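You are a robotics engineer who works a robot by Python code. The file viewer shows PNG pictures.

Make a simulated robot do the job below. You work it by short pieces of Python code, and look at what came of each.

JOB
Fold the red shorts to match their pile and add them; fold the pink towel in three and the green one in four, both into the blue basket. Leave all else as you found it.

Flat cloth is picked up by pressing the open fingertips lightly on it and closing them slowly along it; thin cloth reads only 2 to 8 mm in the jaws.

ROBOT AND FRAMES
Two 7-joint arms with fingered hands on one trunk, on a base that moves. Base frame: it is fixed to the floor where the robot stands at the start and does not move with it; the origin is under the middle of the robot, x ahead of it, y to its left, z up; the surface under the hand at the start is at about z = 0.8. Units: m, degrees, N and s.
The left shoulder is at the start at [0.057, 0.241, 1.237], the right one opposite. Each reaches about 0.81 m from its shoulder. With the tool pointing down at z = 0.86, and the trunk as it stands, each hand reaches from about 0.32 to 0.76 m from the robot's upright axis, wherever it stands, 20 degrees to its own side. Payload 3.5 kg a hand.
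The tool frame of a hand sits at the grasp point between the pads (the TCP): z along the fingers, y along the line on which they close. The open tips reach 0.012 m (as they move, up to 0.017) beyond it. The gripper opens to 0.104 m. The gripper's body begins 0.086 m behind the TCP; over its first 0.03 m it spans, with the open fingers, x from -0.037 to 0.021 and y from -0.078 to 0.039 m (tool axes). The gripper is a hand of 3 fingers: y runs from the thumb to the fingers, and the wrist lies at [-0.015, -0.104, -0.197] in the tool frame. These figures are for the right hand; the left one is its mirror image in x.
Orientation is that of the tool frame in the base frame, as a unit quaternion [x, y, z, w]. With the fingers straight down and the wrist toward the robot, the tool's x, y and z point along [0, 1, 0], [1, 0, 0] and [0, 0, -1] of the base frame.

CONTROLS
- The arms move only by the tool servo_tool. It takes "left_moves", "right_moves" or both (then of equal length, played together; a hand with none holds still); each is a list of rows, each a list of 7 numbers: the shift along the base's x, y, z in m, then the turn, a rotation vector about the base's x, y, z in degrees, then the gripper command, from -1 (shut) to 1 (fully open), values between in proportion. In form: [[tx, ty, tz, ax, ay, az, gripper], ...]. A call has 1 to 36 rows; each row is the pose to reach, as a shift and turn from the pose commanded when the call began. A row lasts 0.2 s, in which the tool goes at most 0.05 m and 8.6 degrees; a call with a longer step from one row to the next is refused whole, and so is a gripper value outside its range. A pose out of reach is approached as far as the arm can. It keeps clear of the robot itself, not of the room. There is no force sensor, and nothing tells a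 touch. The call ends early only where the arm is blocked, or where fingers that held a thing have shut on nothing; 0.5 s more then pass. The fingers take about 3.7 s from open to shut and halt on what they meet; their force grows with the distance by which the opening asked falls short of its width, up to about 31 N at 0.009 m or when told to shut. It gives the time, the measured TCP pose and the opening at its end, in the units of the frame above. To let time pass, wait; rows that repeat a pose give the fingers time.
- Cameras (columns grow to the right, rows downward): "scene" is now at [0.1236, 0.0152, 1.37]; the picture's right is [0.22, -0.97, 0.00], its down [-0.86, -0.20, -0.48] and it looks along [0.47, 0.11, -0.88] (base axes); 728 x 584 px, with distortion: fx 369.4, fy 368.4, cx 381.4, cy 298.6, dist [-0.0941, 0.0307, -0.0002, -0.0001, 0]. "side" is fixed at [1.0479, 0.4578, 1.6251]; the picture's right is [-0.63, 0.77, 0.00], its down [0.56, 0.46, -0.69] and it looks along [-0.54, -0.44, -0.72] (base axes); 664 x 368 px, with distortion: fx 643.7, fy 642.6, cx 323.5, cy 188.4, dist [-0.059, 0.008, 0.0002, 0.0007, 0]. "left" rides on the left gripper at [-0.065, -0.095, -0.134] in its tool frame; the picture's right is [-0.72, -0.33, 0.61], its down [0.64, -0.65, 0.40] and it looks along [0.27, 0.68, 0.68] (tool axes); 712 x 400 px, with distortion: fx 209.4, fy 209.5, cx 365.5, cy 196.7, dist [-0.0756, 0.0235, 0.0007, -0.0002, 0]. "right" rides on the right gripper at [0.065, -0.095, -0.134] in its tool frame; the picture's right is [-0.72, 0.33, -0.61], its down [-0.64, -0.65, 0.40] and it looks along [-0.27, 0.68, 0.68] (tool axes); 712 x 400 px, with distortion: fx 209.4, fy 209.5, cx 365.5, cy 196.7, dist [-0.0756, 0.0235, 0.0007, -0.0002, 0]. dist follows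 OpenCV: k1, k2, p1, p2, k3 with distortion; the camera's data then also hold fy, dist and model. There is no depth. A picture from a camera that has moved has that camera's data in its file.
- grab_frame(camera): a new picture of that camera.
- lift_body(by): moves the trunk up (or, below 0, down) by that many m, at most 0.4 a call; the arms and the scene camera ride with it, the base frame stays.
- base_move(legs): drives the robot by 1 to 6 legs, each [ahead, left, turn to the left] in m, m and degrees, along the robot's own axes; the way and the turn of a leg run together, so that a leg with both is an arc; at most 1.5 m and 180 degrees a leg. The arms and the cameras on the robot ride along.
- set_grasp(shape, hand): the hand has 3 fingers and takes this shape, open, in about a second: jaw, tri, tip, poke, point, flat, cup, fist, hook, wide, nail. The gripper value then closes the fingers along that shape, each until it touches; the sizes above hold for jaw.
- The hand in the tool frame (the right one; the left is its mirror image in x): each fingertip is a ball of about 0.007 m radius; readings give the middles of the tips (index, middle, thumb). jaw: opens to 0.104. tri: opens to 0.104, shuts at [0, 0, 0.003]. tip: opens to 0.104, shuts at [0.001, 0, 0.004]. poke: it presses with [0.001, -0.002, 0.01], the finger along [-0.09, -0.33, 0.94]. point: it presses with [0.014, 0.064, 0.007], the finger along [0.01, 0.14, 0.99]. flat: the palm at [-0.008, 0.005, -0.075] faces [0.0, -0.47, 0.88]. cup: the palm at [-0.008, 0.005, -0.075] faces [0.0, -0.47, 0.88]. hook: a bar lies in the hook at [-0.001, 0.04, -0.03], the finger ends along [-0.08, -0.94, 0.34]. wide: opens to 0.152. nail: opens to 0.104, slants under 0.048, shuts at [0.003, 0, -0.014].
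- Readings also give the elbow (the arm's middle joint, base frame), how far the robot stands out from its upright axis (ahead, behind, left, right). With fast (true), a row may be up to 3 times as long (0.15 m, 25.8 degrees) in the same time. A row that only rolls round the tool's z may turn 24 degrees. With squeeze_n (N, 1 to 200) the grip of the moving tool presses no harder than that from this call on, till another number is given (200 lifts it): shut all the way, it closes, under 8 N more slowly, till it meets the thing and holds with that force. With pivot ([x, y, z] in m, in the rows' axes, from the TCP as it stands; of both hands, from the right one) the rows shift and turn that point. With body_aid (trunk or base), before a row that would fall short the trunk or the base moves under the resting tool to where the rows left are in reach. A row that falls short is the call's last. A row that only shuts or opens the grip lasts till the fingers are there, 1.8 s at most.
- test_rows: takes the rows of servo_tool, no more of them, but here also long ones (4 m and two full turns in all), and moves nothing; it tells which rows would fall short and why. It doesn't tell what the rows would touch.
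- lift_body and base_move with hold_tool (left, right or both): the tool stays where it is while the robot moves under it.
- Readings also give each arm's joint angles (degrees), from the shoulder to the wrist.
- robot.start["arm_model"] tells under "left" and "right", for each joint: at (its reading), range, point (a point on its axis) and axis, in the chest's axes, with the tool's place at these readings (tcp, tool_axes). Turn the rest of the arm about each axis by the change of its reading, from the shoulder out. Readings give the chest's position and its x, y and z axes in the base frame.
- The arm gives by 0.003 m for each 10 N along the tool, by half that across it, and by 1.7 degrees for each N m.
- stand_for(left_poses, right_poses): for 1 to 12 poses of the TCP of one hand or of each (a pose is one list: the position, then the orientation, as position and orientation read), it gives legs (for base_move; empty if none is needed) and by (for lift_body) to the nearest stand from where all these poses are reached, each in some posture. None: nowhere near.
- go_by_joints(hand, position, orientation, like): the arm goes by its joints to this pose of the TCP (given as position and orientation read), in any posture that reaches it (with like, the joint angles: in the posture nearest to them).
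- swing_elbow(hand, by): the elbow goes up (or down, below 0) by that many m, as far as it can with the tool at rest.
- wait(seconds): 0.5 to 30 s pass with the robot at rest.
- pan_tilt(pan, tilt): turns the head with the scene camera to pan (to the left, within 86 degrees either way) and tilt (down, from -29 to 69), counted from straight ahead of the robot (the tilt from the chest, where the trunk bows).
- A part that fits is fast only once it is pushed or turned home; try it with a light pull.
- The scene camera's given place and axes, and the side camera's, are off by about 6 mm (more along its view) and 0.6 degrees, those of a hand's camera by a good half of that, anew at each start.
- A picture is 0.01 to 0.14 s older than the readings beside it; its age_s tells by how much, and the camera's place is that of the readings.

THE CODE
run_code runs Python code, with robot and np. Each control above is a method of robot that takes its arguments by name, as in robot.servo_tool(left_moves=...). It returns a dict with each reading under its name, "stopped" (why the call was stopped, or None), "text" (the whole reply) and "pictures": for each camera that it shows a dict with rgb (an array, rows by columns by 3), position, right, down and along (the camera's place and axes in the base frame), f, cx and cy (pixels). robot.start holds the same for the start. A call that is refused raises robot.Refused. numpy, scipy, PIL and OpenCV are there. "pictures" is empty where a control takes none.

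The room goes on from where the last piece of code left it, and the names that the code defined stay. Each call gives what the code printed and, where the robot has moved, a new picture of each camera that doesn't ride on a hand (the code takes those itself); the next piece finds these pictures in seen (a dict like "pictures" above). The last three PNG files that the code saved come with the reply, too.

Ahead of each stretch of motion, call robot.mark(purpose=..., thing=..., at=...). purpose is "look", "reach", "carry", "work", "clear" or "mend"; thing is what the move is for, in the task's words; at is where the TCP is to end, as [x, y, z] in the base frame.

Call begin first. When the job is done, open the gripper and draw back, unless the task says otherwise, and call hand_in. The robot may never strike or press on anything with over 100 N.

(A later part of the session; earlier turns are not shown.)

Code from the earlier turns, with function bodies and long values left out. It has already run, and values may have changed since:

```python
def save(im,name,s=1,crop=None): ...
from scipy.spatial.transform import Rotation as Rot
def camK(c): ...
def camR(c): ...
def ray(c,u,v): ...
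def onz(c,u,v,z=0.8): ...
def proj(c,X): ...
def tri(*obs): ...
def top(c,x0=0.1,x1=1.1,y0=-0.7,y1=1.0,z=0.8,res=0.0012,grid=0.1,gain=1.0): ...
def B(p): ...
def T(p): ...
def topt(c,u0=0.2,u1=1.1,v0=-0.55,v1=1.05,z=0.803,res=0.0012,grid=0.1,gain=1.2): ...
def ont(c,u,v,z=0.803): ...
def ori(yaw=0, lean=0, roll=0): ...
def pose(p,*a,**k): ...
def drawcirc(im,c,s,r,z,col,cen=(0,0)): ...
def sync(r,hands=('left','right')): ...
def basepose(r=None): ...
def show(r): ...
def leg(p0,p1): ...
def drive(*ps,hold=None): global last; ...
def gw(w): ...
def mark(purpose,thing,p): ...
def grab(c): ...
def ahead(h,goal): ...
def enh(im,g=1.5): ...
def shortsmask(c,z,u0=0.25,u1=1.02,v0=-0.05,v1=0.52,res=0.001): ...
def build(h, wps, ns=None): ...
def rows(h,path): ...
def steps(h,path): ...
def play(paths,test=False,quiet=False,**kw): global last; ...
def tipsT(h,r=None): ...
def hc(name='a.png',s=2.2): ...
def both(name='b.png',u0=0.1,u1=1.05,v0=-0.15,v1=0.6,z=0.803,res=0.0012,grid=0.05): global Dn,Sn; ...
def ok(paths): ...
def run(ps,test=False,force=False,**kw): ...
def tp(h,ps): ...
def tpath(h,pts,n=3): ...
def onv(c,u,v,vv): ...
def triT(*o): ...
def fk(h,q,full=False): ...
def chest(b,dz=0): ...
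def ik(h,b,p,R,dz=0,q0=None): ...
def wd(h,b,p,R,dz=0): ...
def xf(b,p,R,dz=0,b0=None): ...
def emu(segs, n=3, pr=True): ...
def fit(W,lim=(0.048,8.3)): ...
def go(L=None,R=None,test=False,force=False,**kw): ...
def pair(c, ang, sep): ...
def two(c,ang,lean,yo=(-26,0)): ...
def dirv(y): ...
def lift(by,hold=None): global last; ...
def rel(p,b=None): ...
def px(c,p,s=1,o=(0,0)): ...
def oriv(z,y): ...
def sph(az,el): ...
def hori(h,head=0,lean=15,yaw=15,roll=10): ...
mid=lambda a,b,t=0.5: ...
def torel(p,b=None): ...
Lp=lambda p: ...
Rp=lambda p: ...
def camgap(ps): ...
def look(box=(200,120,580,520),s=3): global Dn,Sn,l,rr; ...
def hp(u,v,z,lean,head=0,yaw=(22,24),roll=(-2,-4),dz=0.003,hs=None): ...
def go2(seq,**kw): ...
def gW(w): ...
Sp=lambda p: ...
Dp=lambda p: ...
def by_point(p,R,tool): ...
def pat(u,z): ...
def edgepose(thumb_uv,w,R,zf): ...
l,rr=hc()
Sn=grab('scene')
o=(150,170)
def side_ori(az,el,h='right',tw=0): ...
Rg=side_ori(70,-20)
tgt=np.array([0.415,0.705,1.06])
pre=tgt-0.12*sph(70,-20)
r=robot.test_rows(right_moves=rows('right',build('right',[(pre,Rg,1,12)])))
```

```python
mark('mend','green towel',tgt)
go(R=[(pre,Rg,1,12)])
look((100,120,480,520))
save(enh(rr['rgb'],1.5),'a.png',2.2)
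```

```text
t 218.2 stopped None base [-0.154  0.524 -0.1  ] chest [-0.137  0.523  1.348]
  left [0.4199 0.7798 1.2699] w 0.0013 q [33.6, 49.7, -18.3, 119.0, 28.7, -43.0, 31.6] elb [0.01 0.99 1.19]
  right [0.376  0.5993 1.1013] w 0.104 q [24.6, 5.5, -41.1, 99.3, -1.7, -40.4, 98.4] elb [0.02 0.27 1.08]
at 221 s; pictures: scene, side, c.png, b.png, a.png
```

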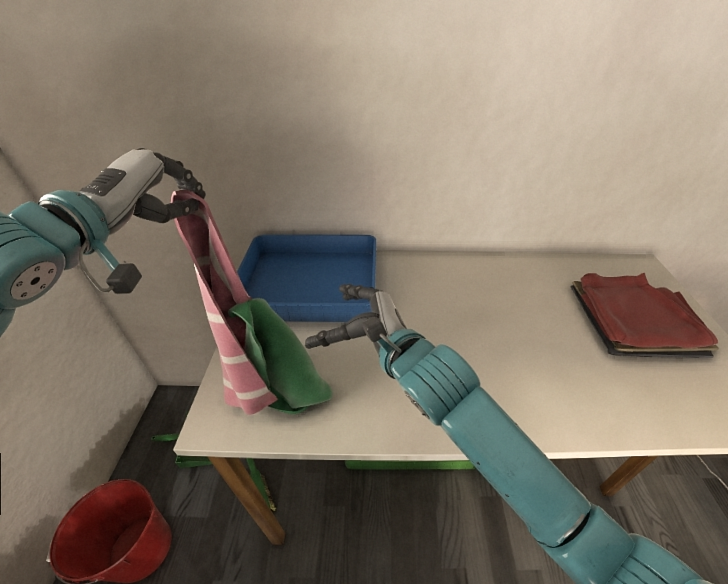

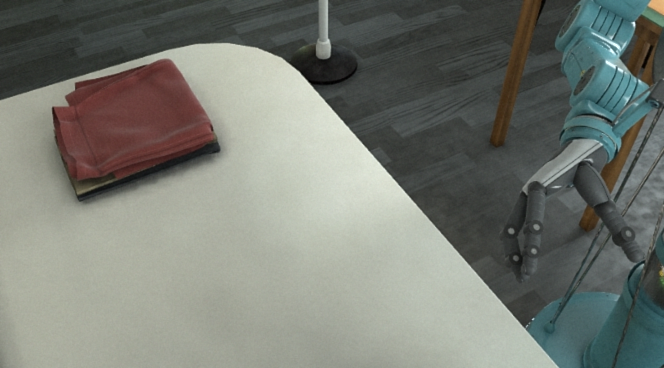

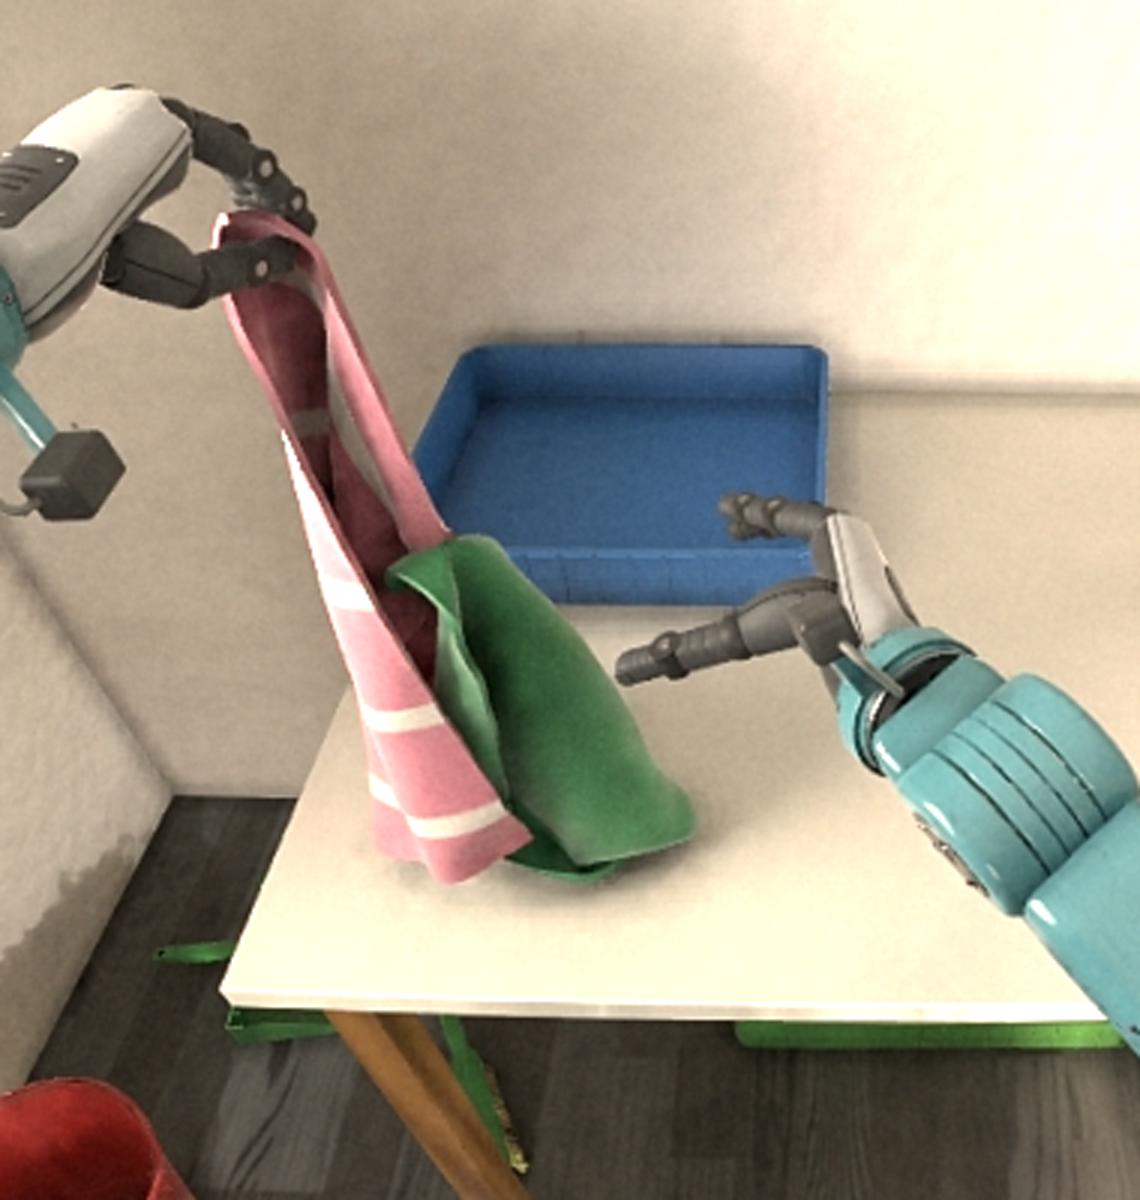

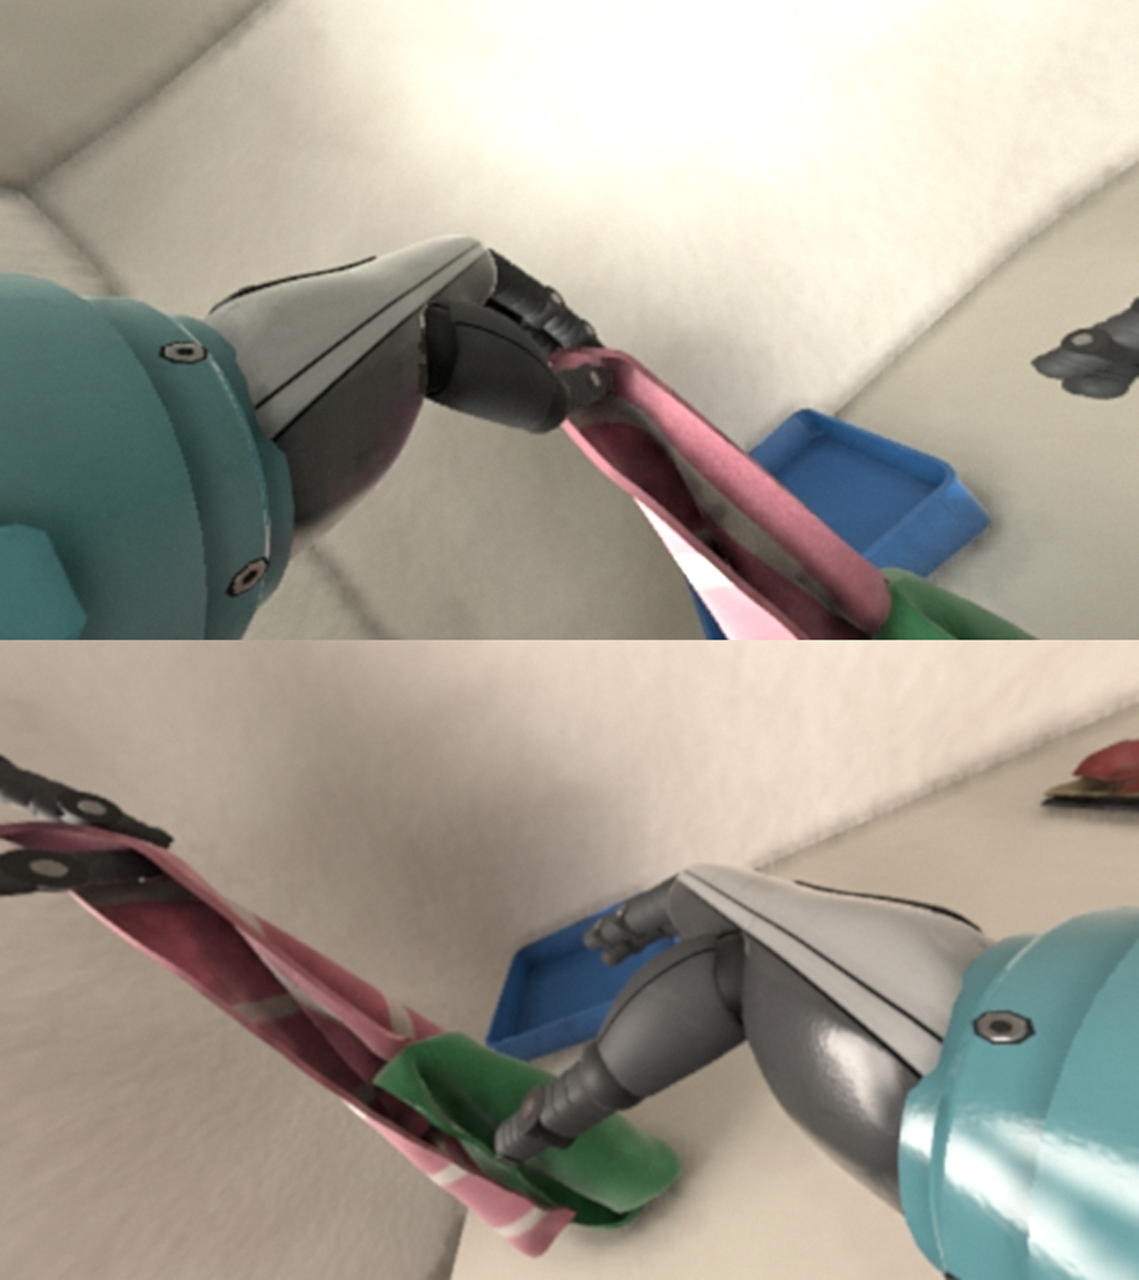

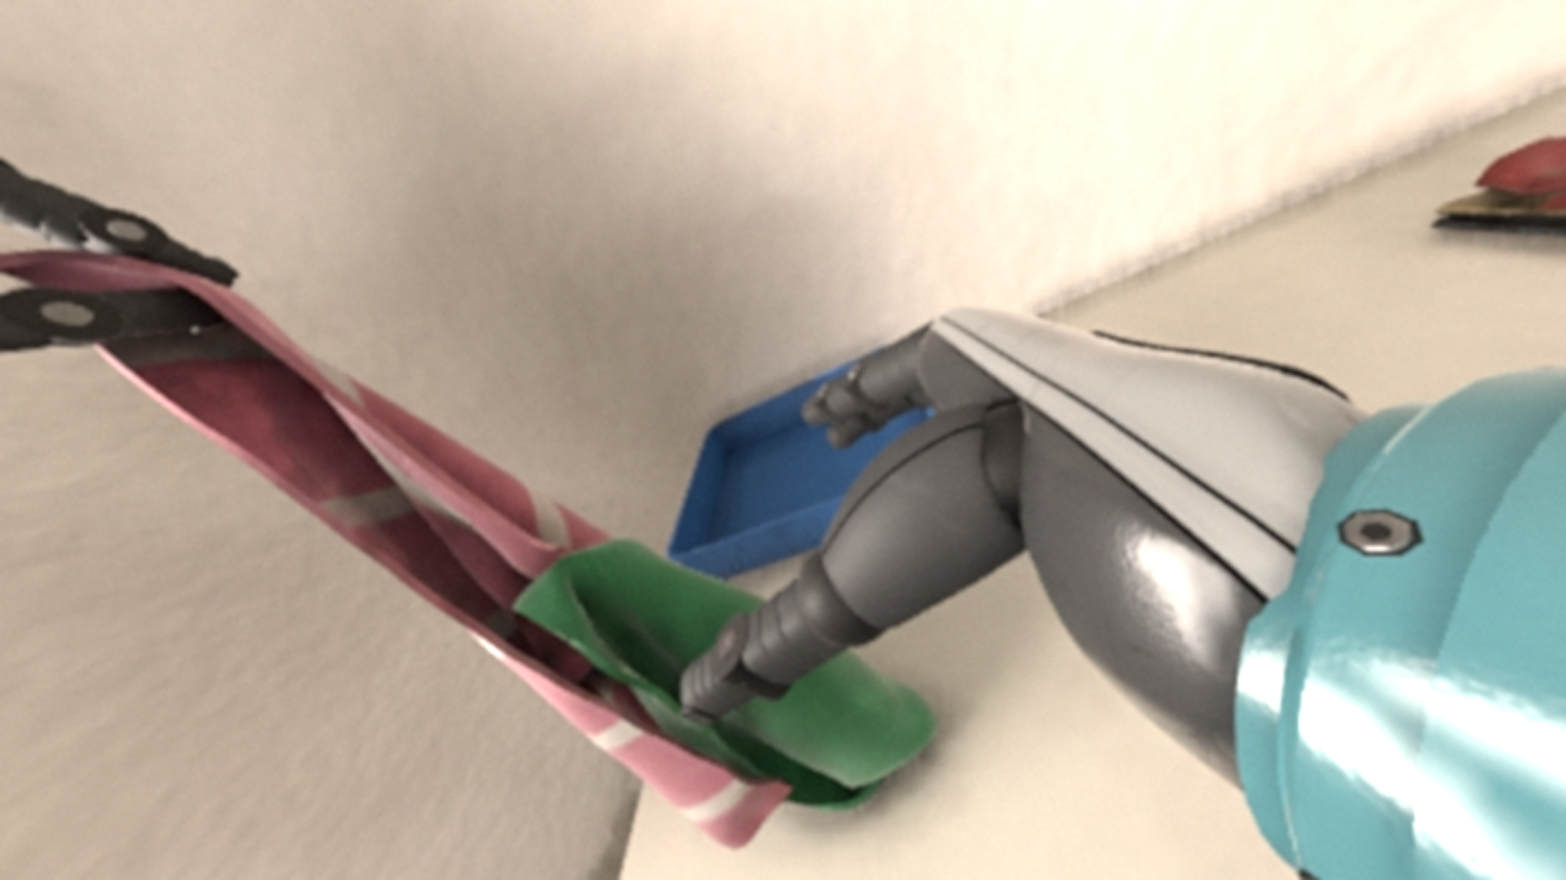

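```python
def avg(cam,n=4):
    cs=[grab(cam) for _ in range(n)]
    c=dict(cs[-1]); c['rgb']=np.mean([x['rgb'].astype(float) for x in cs],0).astype(np.uint8); return c
save(enh(rr['rgb'],1.7),'a.png',7,(190,190,410,390))
save(enh(Sn['rgb'],1.8),'b.png',9,(200,260,340,420))
```

```text
at 221 s; pictures: a.png, b.png
```

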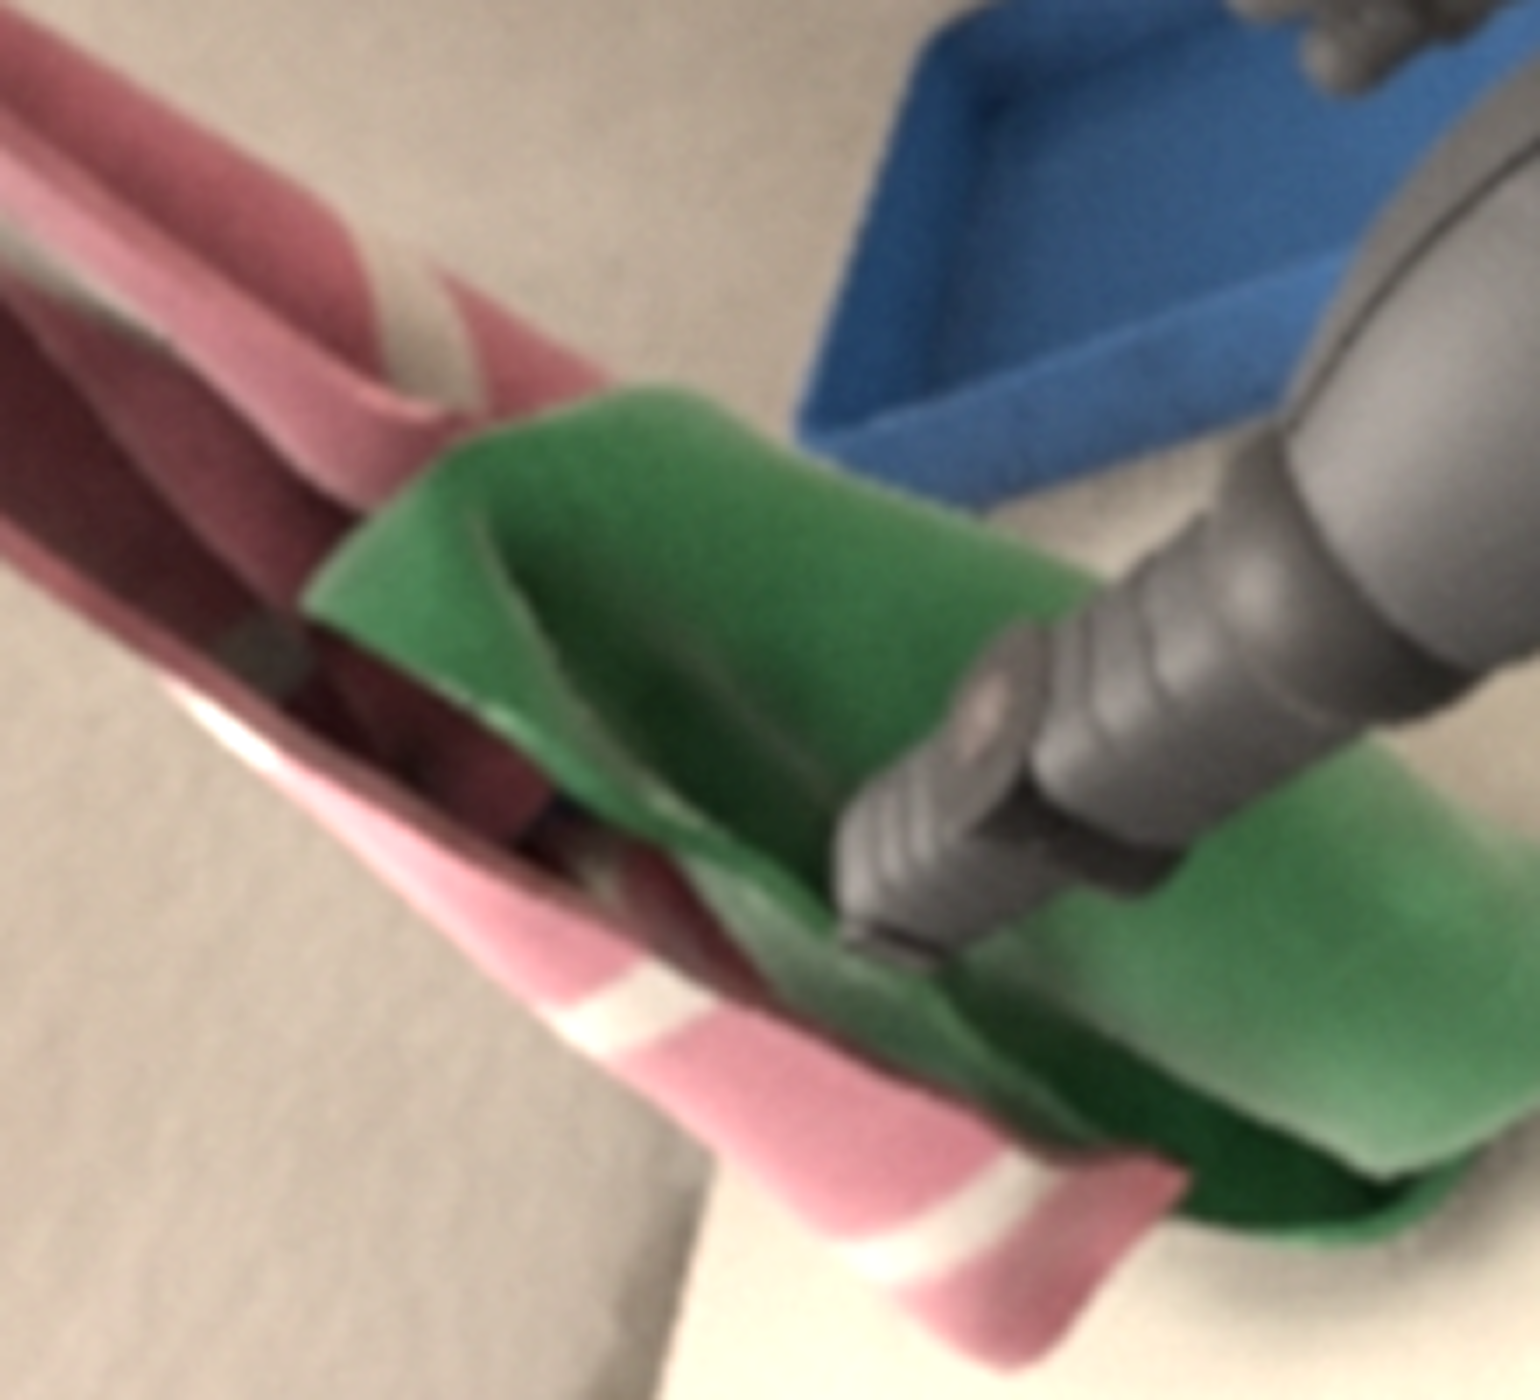

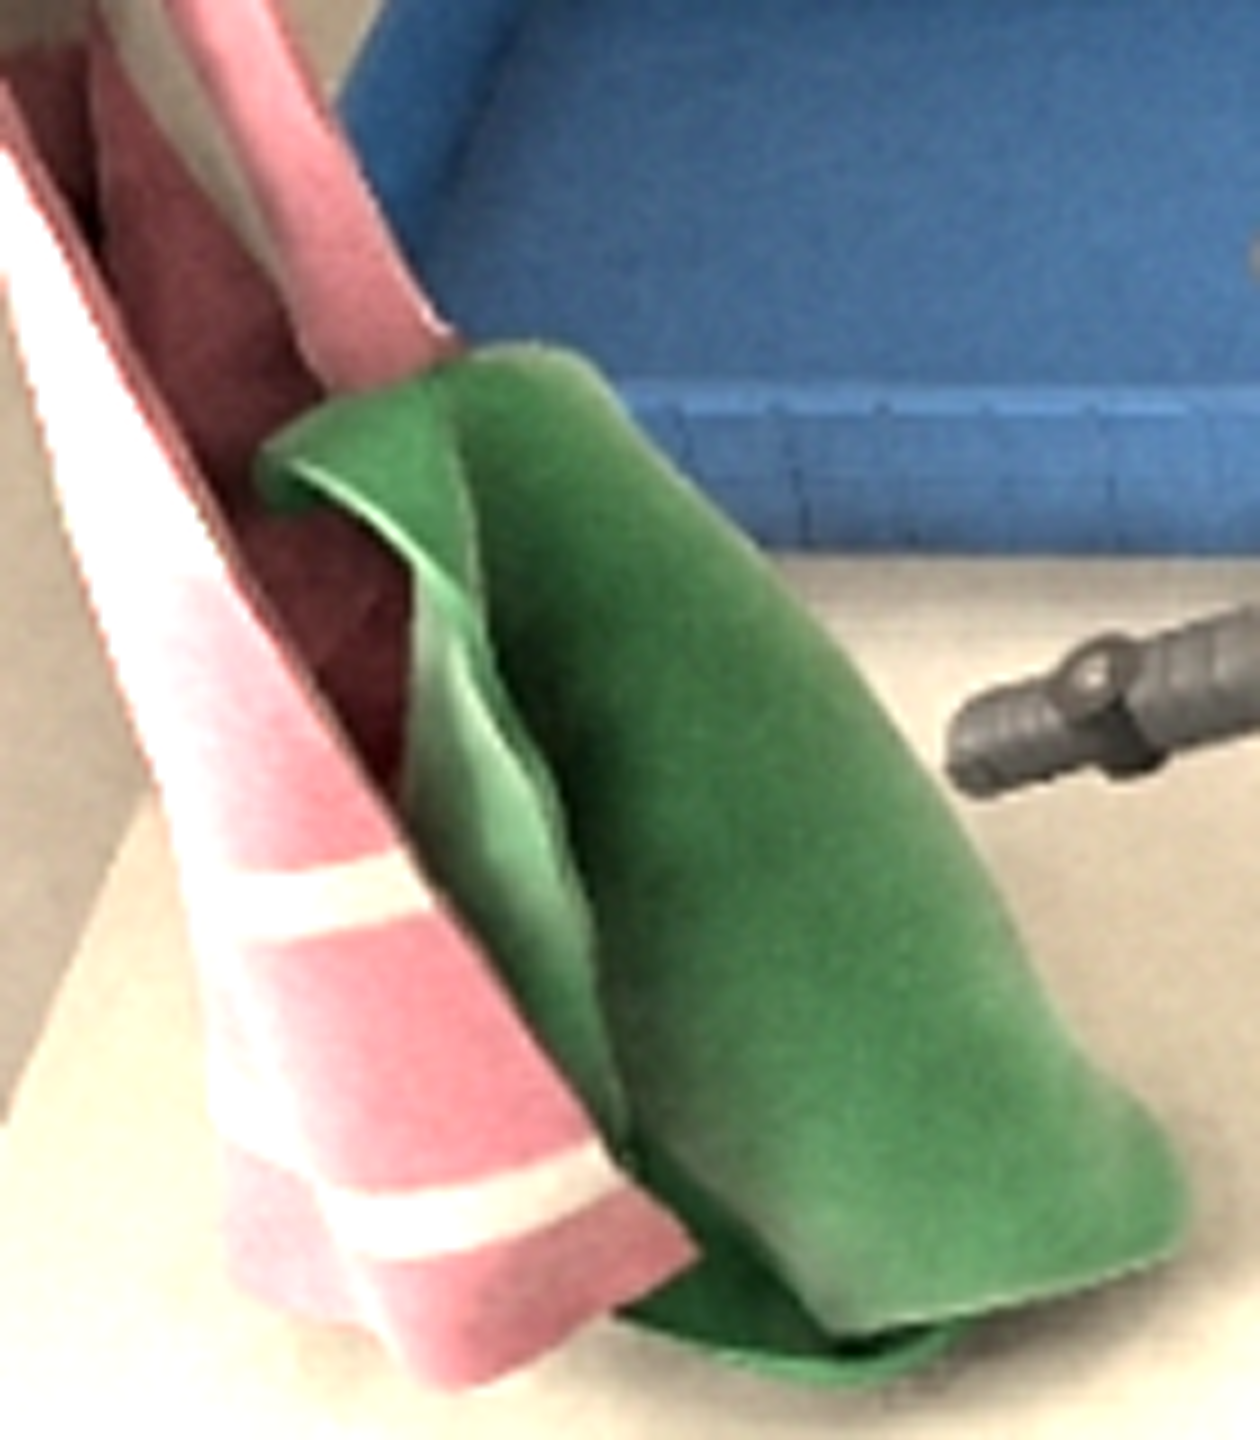

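```python
s_=lambda p:px(Sn,p,9,(200,260)); r_=lambda p:px(rr,p,7,(190,190))
print('top left',triT(s_((258,465)),r_((303,600))))
print('top right',triT(s_((575,358)),r_((690,395))))
print('snag',triT(s_((450,335)),r_((460,415))))
print('ridge mid',triT(s_((750,535)),r_((1000,520))))
print('pink low corner',triT(s_((700,1250)),r_((1188,1180))))
print('green low corner',triT(s_((840,1335)),r_((1380,1172))))
print('stripe2 at back fold', [ont(rr,*r_((400,240))[1:],z) for z in (1.08,1.1,1.12,1.14)])
```

```text
top left (array([0.391 , 0.7714, 1.0971]), array([0.0019, 0.0019]))
top right (array([0.4464, 0.7323, 1.0704]), array([0.0001, 0.0001]))
snag (array([0.4143, 0.7402, 1.1059]), array([0.0005, 0.0005]))
ridge mid (array([0.4718, 0.7168, 0.9909]), array([0.0031, 0.0031]))
pink low corner (array([0.3774, 0.7337, 0.8599]), array([0.0007, 0.0007]))
green low corner (array([0.3973, 0.716 , 0.7906]), array([0.0018, 0.0018]))
stripe2 at back fold [array([0.55718134, 0.87962035, 1.08      ]), array([0.50930817, 0.82588773, 1.1       ]), array([0.46143499, 0.77215512, 1.12      ]), array([0.41356182, 0.7184225 , 1.14      ])]
at 221 s; pictures: none, as the robot has not moved
```

```python
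def curve3(c1,pts1,c2,pts2,n=200):
    p2=np.array(pts2,float); t=np.linspace(0,len(p2)-1,n); q=np.stack([np.interp(t,np.arange(len(p2)),p2[:,k]) for k in (0,1)],1)
    out=[]
    for p in pts1:
        best=min(((tri(c1(p),c2(x))[1].max(),i) for i,x in enumerate(q)))
        X,e=triT(c1(p),c2(q[best[1]])); out.append(X); print(p,'->',q[best[1]].round(),X,e)
    return np.array(out)
_=curve3(s_,[(580,360),(630,425),(750,535),(850,655),(950,810),(1040,1000)],r_,[(640,385),(700,398),(800,450),(980,515),(1100,578),(1380,740),(1530,860)])
print('front flap edge')
_=curve3(s_,[(290,468),(400,540),(470,630),(550,780),(600,1000)],r_,[(303,605),(490,720),(660,830),(800,900),(940,1000),(1090,1130)])
for az in (80,90,100):
    print(az,go(R=[((0.45,0.66,1.04),side_ori(az,-20),0.6,4),((0.455,0.73,1.02),None,0.6,3),((0.45,0.55,1.06),side_ori(70,-25),None,5)],test=True))
```

```text
Traceback (most recent call last):
  File "code76", line 8, in <module>
    _=curve3(s_,[(580,360),(630,425),(750,535),(850,655),(950,810),(1040,1000)],r_,[(640,385),(700,398),(800,450),(980,515),(1100,578),(1380,740),(1530,860)])
  File "code76", line 5, in curve3
    best=min(((tri(c1(p),c2(x))[1].max(),i) for i,x in enumerate(q)))
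  File "code76", line 5, in <genexpr>
    best=min(((tri(c1(p),c2(x))[1].max(),i) for i,x in enumerate(q)))
               ^^^^^^^^^^^^^^^^^^^^^^^
AttributeError: 'list' object has no attribute 'max'
at 221 s; pictures: none, as the robot has not moved
```

```python
def curve3(c1,pts1,c2,pts2,n=150):
    p2=np.array(pts2,float); t=np.linspace(0,len(p2)-1,n); q=np.stack([np.interp(t,np.arange(len(p2)),p2[:,k]) for k in (0,1)],1)
    out=[]
    for p in pts1:
        best=min(((max(tri(c1(p),c2(x))[1]),i) for i,x in enumerate(q)))
        X,e=triT(c1(p),c2(q[best[1]])); out.append(X); print(p,'->',q[best[1]].round(),X,e)
    return np.array(out)
_=curve3(s_,[(580,360),(630,425),(750,535),(850,655),(950,810),(1040,1000)],r_,[(640,385),(700,398),(800,450),(980,515),(1100,578),(1380,740),(1530,860)])
print('front flap edge')
_=curve3(s_,[(290,468),(400,540),(470,630),(550,780),(600,1000)],r_,[(303,605),(490,720),(660,830),(800,900),(940,1000),(1090,1130)])
for az in (80,90,100):
    print(az,go(R=[((0.45,0.66,1.04),side_ori(az,-20),0.6,4),((0.455,0.73,1.02),None,0.6,3),((0.45,0.55,1.06),side_ori(70,-25),None,5)],test=True))
```

```text
(580, 360) -> [688. 395.] [0.4441 0.7303 1.072 ] [0. 0.]
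(630, 425) -> [781. 440.] [0.4483 0.7257 1.0504] [0. 0.]
(750, 535) -> [947. 503.] [0.4495 0.7073 1.018 ] [0.0001 0.0001]
(850, 655) -> [1108.  582.] [0.454  0.6939 0.9757] [0.0003 0.0003]
(950, 810) -> [1277.  680.] [0.46   0.6812 0.9168] [0.0002 0.0002]
(1040, 1000) -> [1445.  792.] [0.475  0.6737 0.8246] [0.0002 0.0002]
front flap edge
(290, 468) -> [328. 620.] [0.3889 0.7655 1.0955] [0.0002 0.0002]
(400, 540) -> [416. 674.] [0.3769 0.7435 1.0893] [0.0002 0.0002]
(470, 630) -> [531. 747.] [0.3724 0.7339 1.0711] [0.0001 0.0001]
(550, 780) -> [728. 864.] [0.3726 0.7286 1.0293] [0.0001 0.0001]
(600, 1000) -> [ 954. 1012.] [0.3808 0.7382 0.9496] [0.0001 0.0001]
{'right': (np.float64(0.0467), np.float64(2.5))} right hand would fall short: row 11 (row 11: the arm would meet the robot's body; short by 0.007 m and 1.0 degrees; another posture of the arm reaches the last pose; with body_aid the robot looks for a place from which the rows are in reach)
80 False
{'right': (np.float64(0.0467), np.float64(5.0))} right hand would fall short: row 6, 7, 8, 9, 10 (row 6: the arm is stretched; short by 0.015 m and 0.0 degrees; another posture of the arm reaches the last pose; with body_aid the robot looks for a place from which the rows are in reach)
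90 False
{'right': (np.float64(0.0467), np.float64(7.5))} right hand would fall short: row 5, 6, 7, 8, 9, 10, 11 (row 5: the arm is stretched; short by 0.028 m and 0.0 degrees; another posture of the arm reaches the last pose; with body_aid the robot looks for a place from which the rows are in reach)
100 False
at 225 s; pictures: scene, side
```

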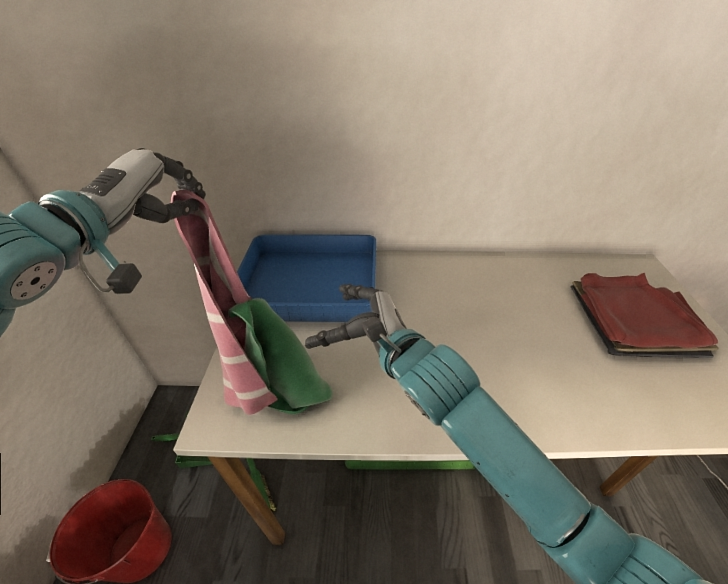

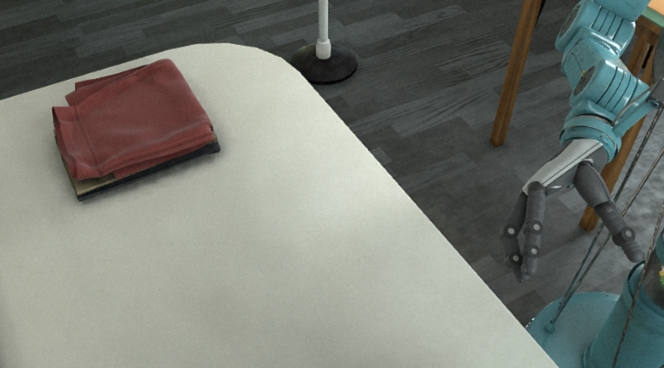

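```python
Rg=side_ori(76,-20)
W=[((0.428,0.675,1.058),Rg,gw(0.075),3),((0.443,0.735,1.035),Rg,gw(0.07),3),(None,None,gw(0.02),4),(None,None,-1,2),(None,None,-1,1)]
print(go(R=W,test=True))
mark('mend','green towel',(0.443,0.735,1.035))
go(R=W)
look((100,120,480,520))
save(enh(rr['rgb'],1.6),'a.png',4,(150,130,480,380))
```

```text
{'right': (np.float64(0.0388), np.float64(2.0))} every row is in reach
True
t 233.0 stopped None base [-0.154  0.524 -0.1  ] chest [-0.137  0.523  1.347]
  left [0.4199 0.7799 1.2699] w 0.0013 q [33.7, 49.7, -18.3, 119.1, 28.8, -43.1, 31.6] elb [0.01 0.99 1.19]
  right [0.443  0.7352 1.0358] w 0.0076 q [46.6, -18.3, -48.3, 37.4, -19.7, -9.2, 120.8] elb [0.09 0.4  1.16]
at 236 s; pictures: scene, side, c.png, b.png, a.png
```

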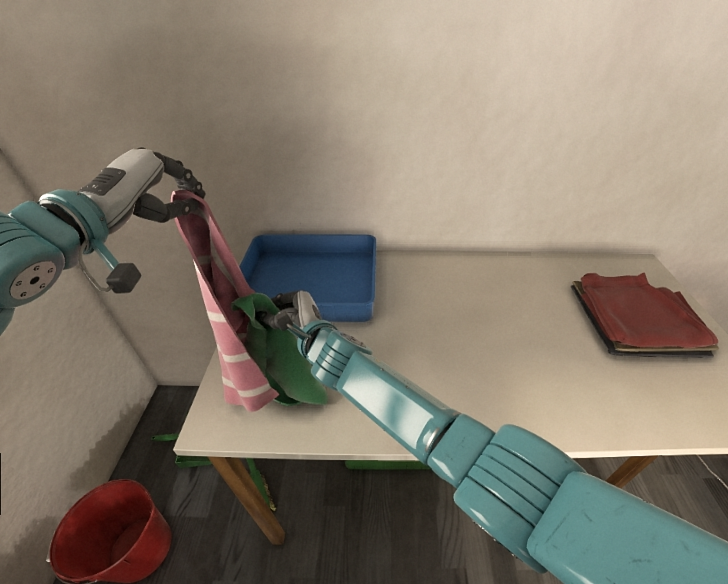

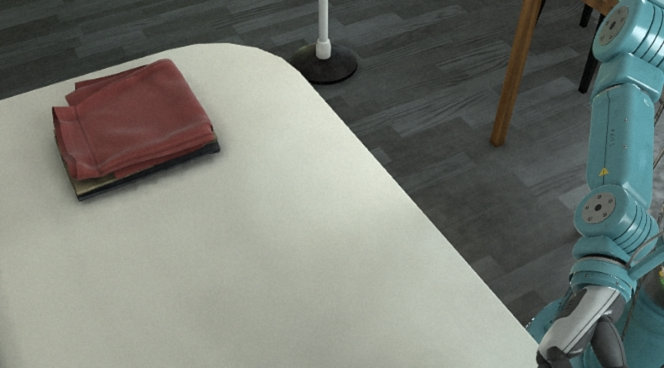

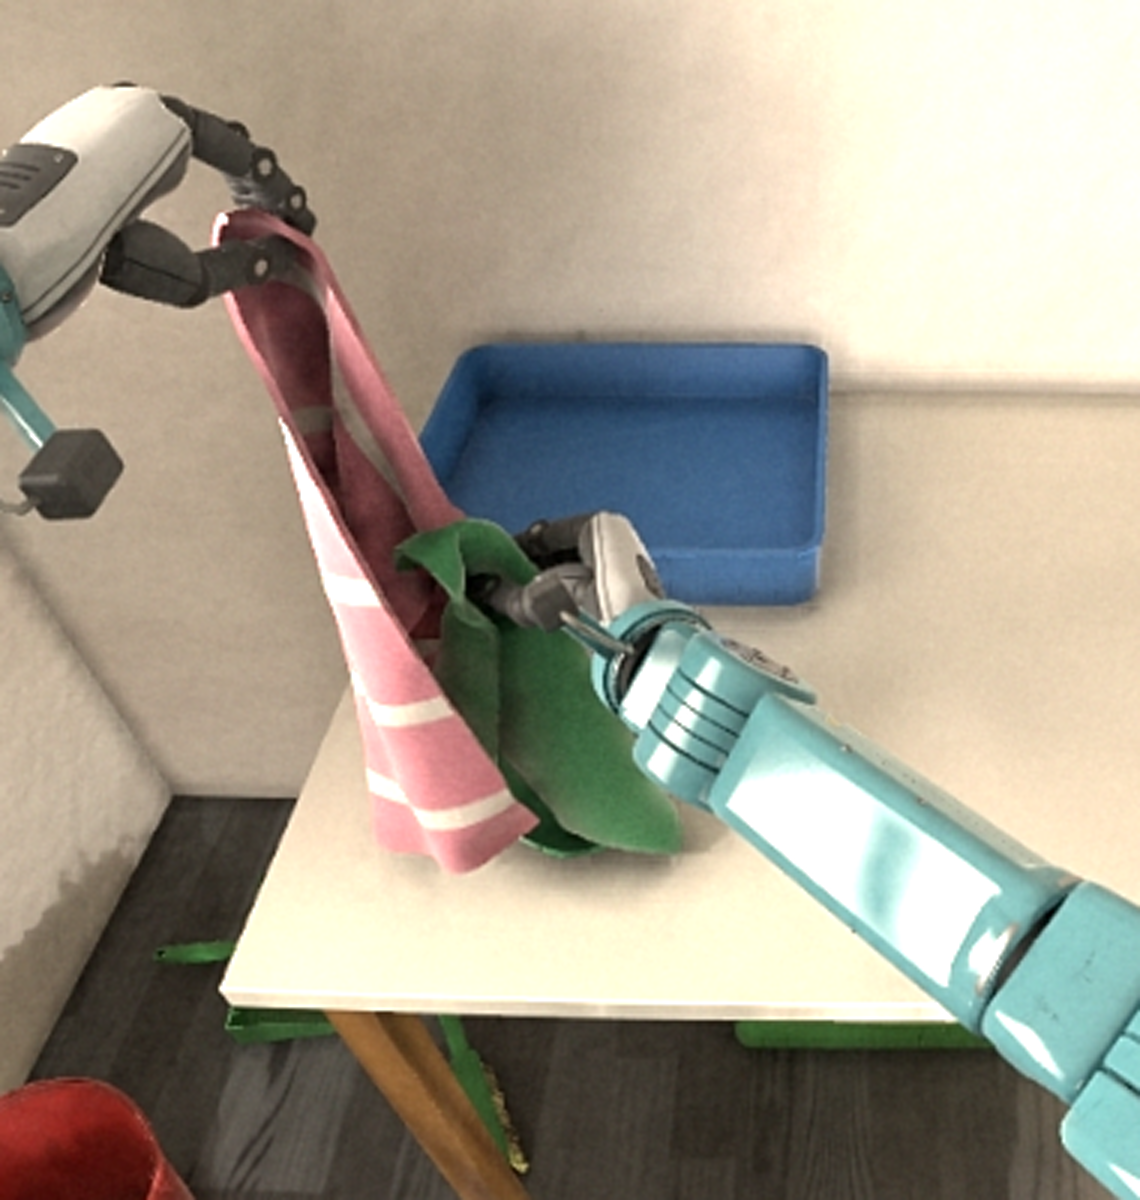

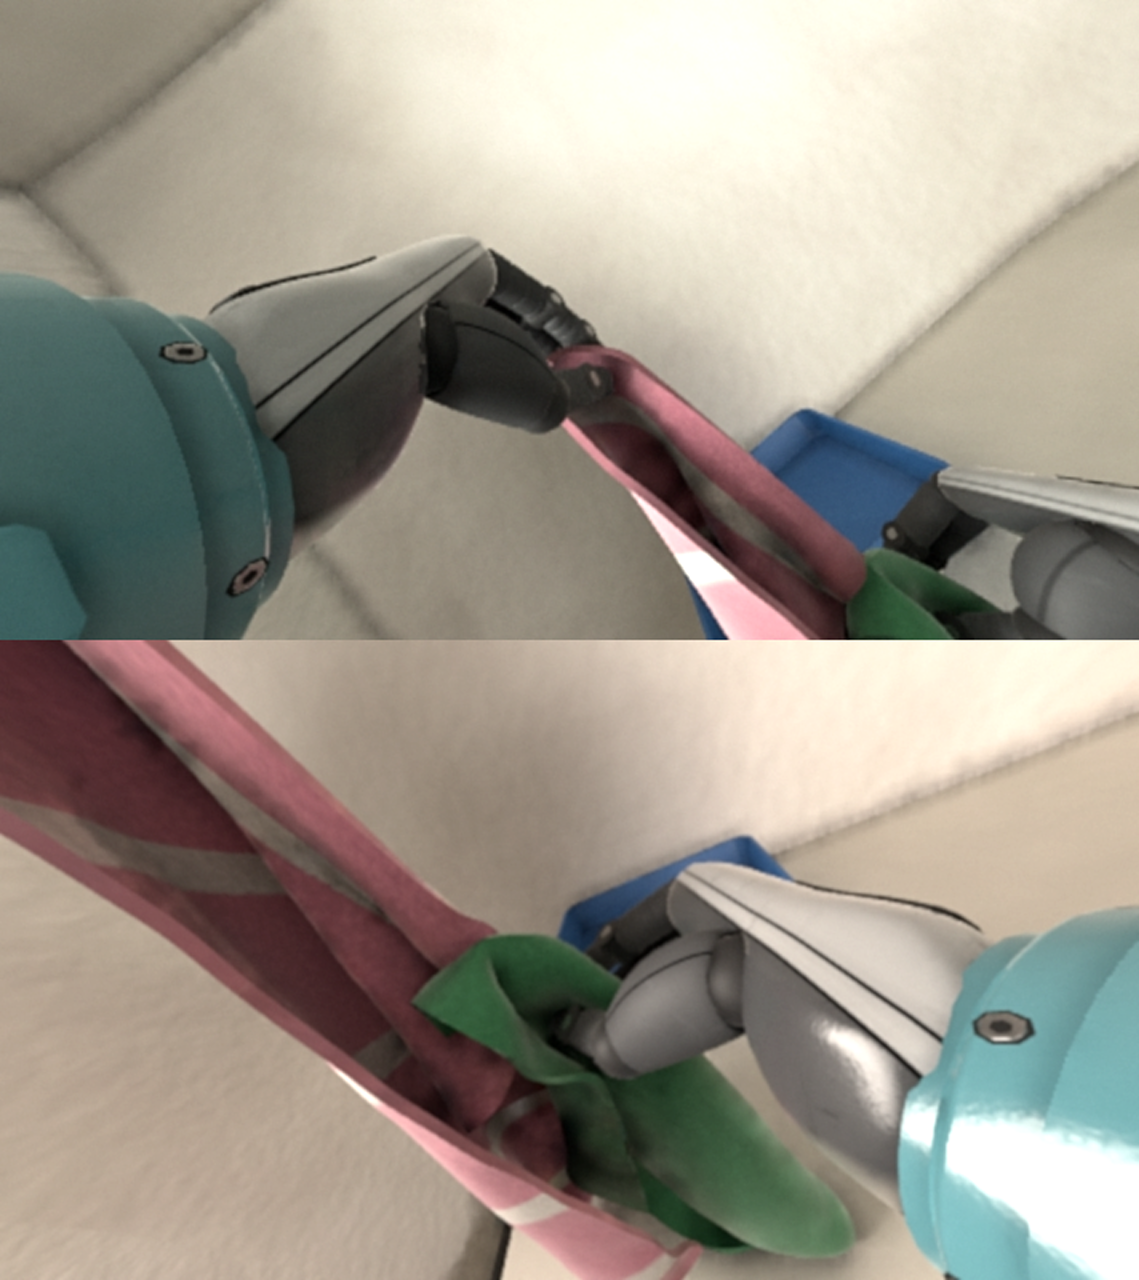

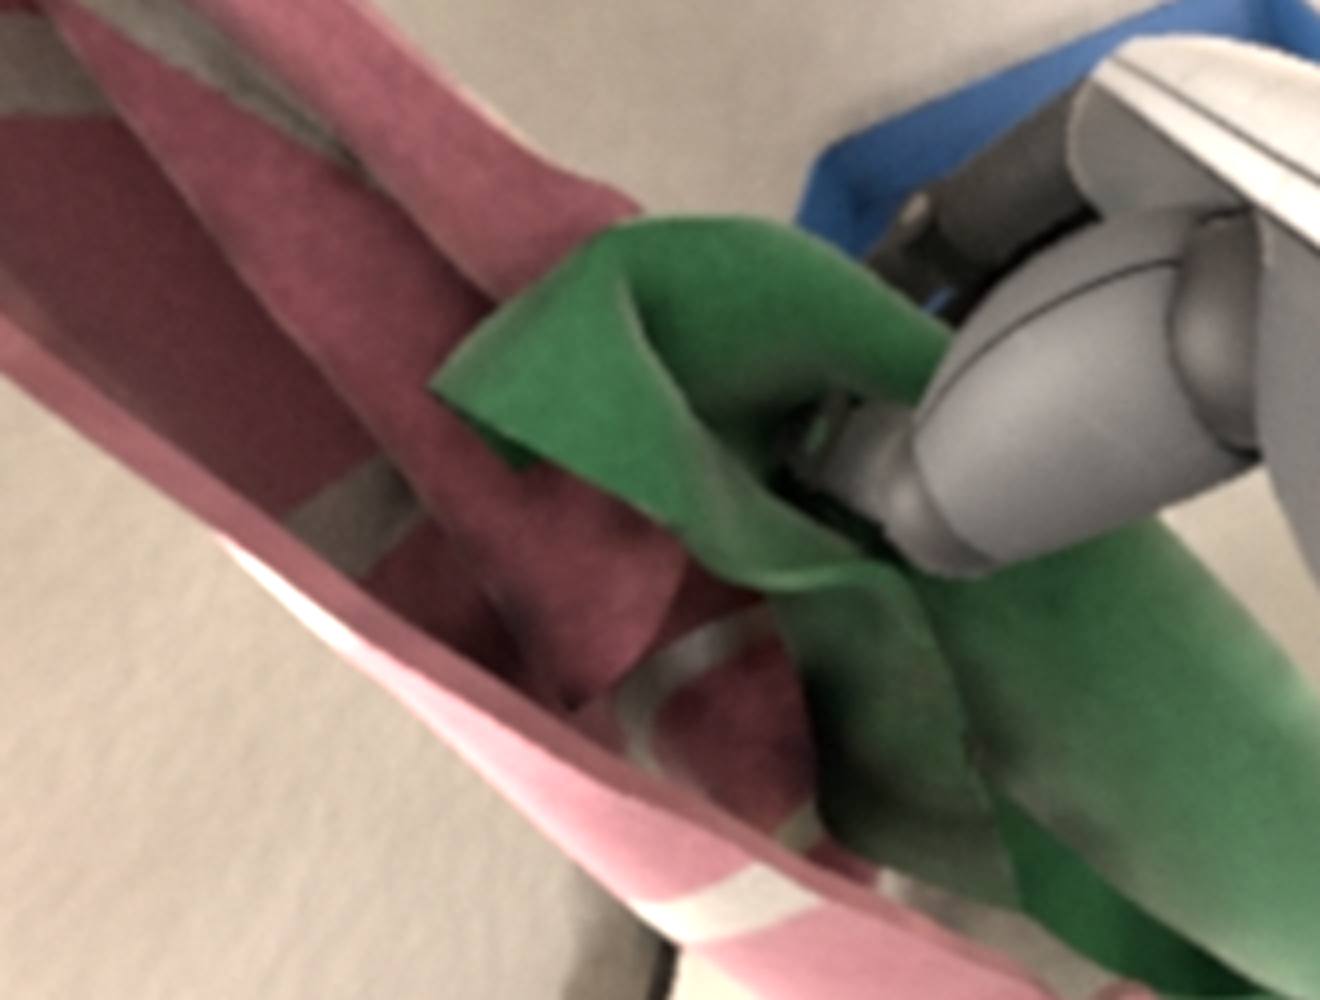

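```python
W=[((0.43,0.70,1.10),side_ori(72,-20),-1,3),((0.42,0.61,1.15),side_ori(65,-20),-1,4)]
mark('mend','green towel',(0.42,0.61,1.15))
go(R=W)
look((100,120,480,520))
save(enh(rr['rgb'],1.6),'a.png',4,(150,100,480,380))
```

```text
t 238.7 stopped None base [-0.154  0.524 -0.1  ] chest [-0.137  0.523  1.347]
  left [0.42   0.7801 1.2701] w 0.0013 q [33.7, 49.7, -18.3, 119.1, 28.8, -43.1, 31.6] elb [0.01 0.99 1.19]
  right [0.4199 0.6103 1.1513] w 0.0015 q [50.6, 13.1, -63.9, 94.4, -5.0, -49.8, 132.6] elb [0.11 0.24 1.16]
at 241 s; pictures: scene, side, c.png, b.png, a.png
```

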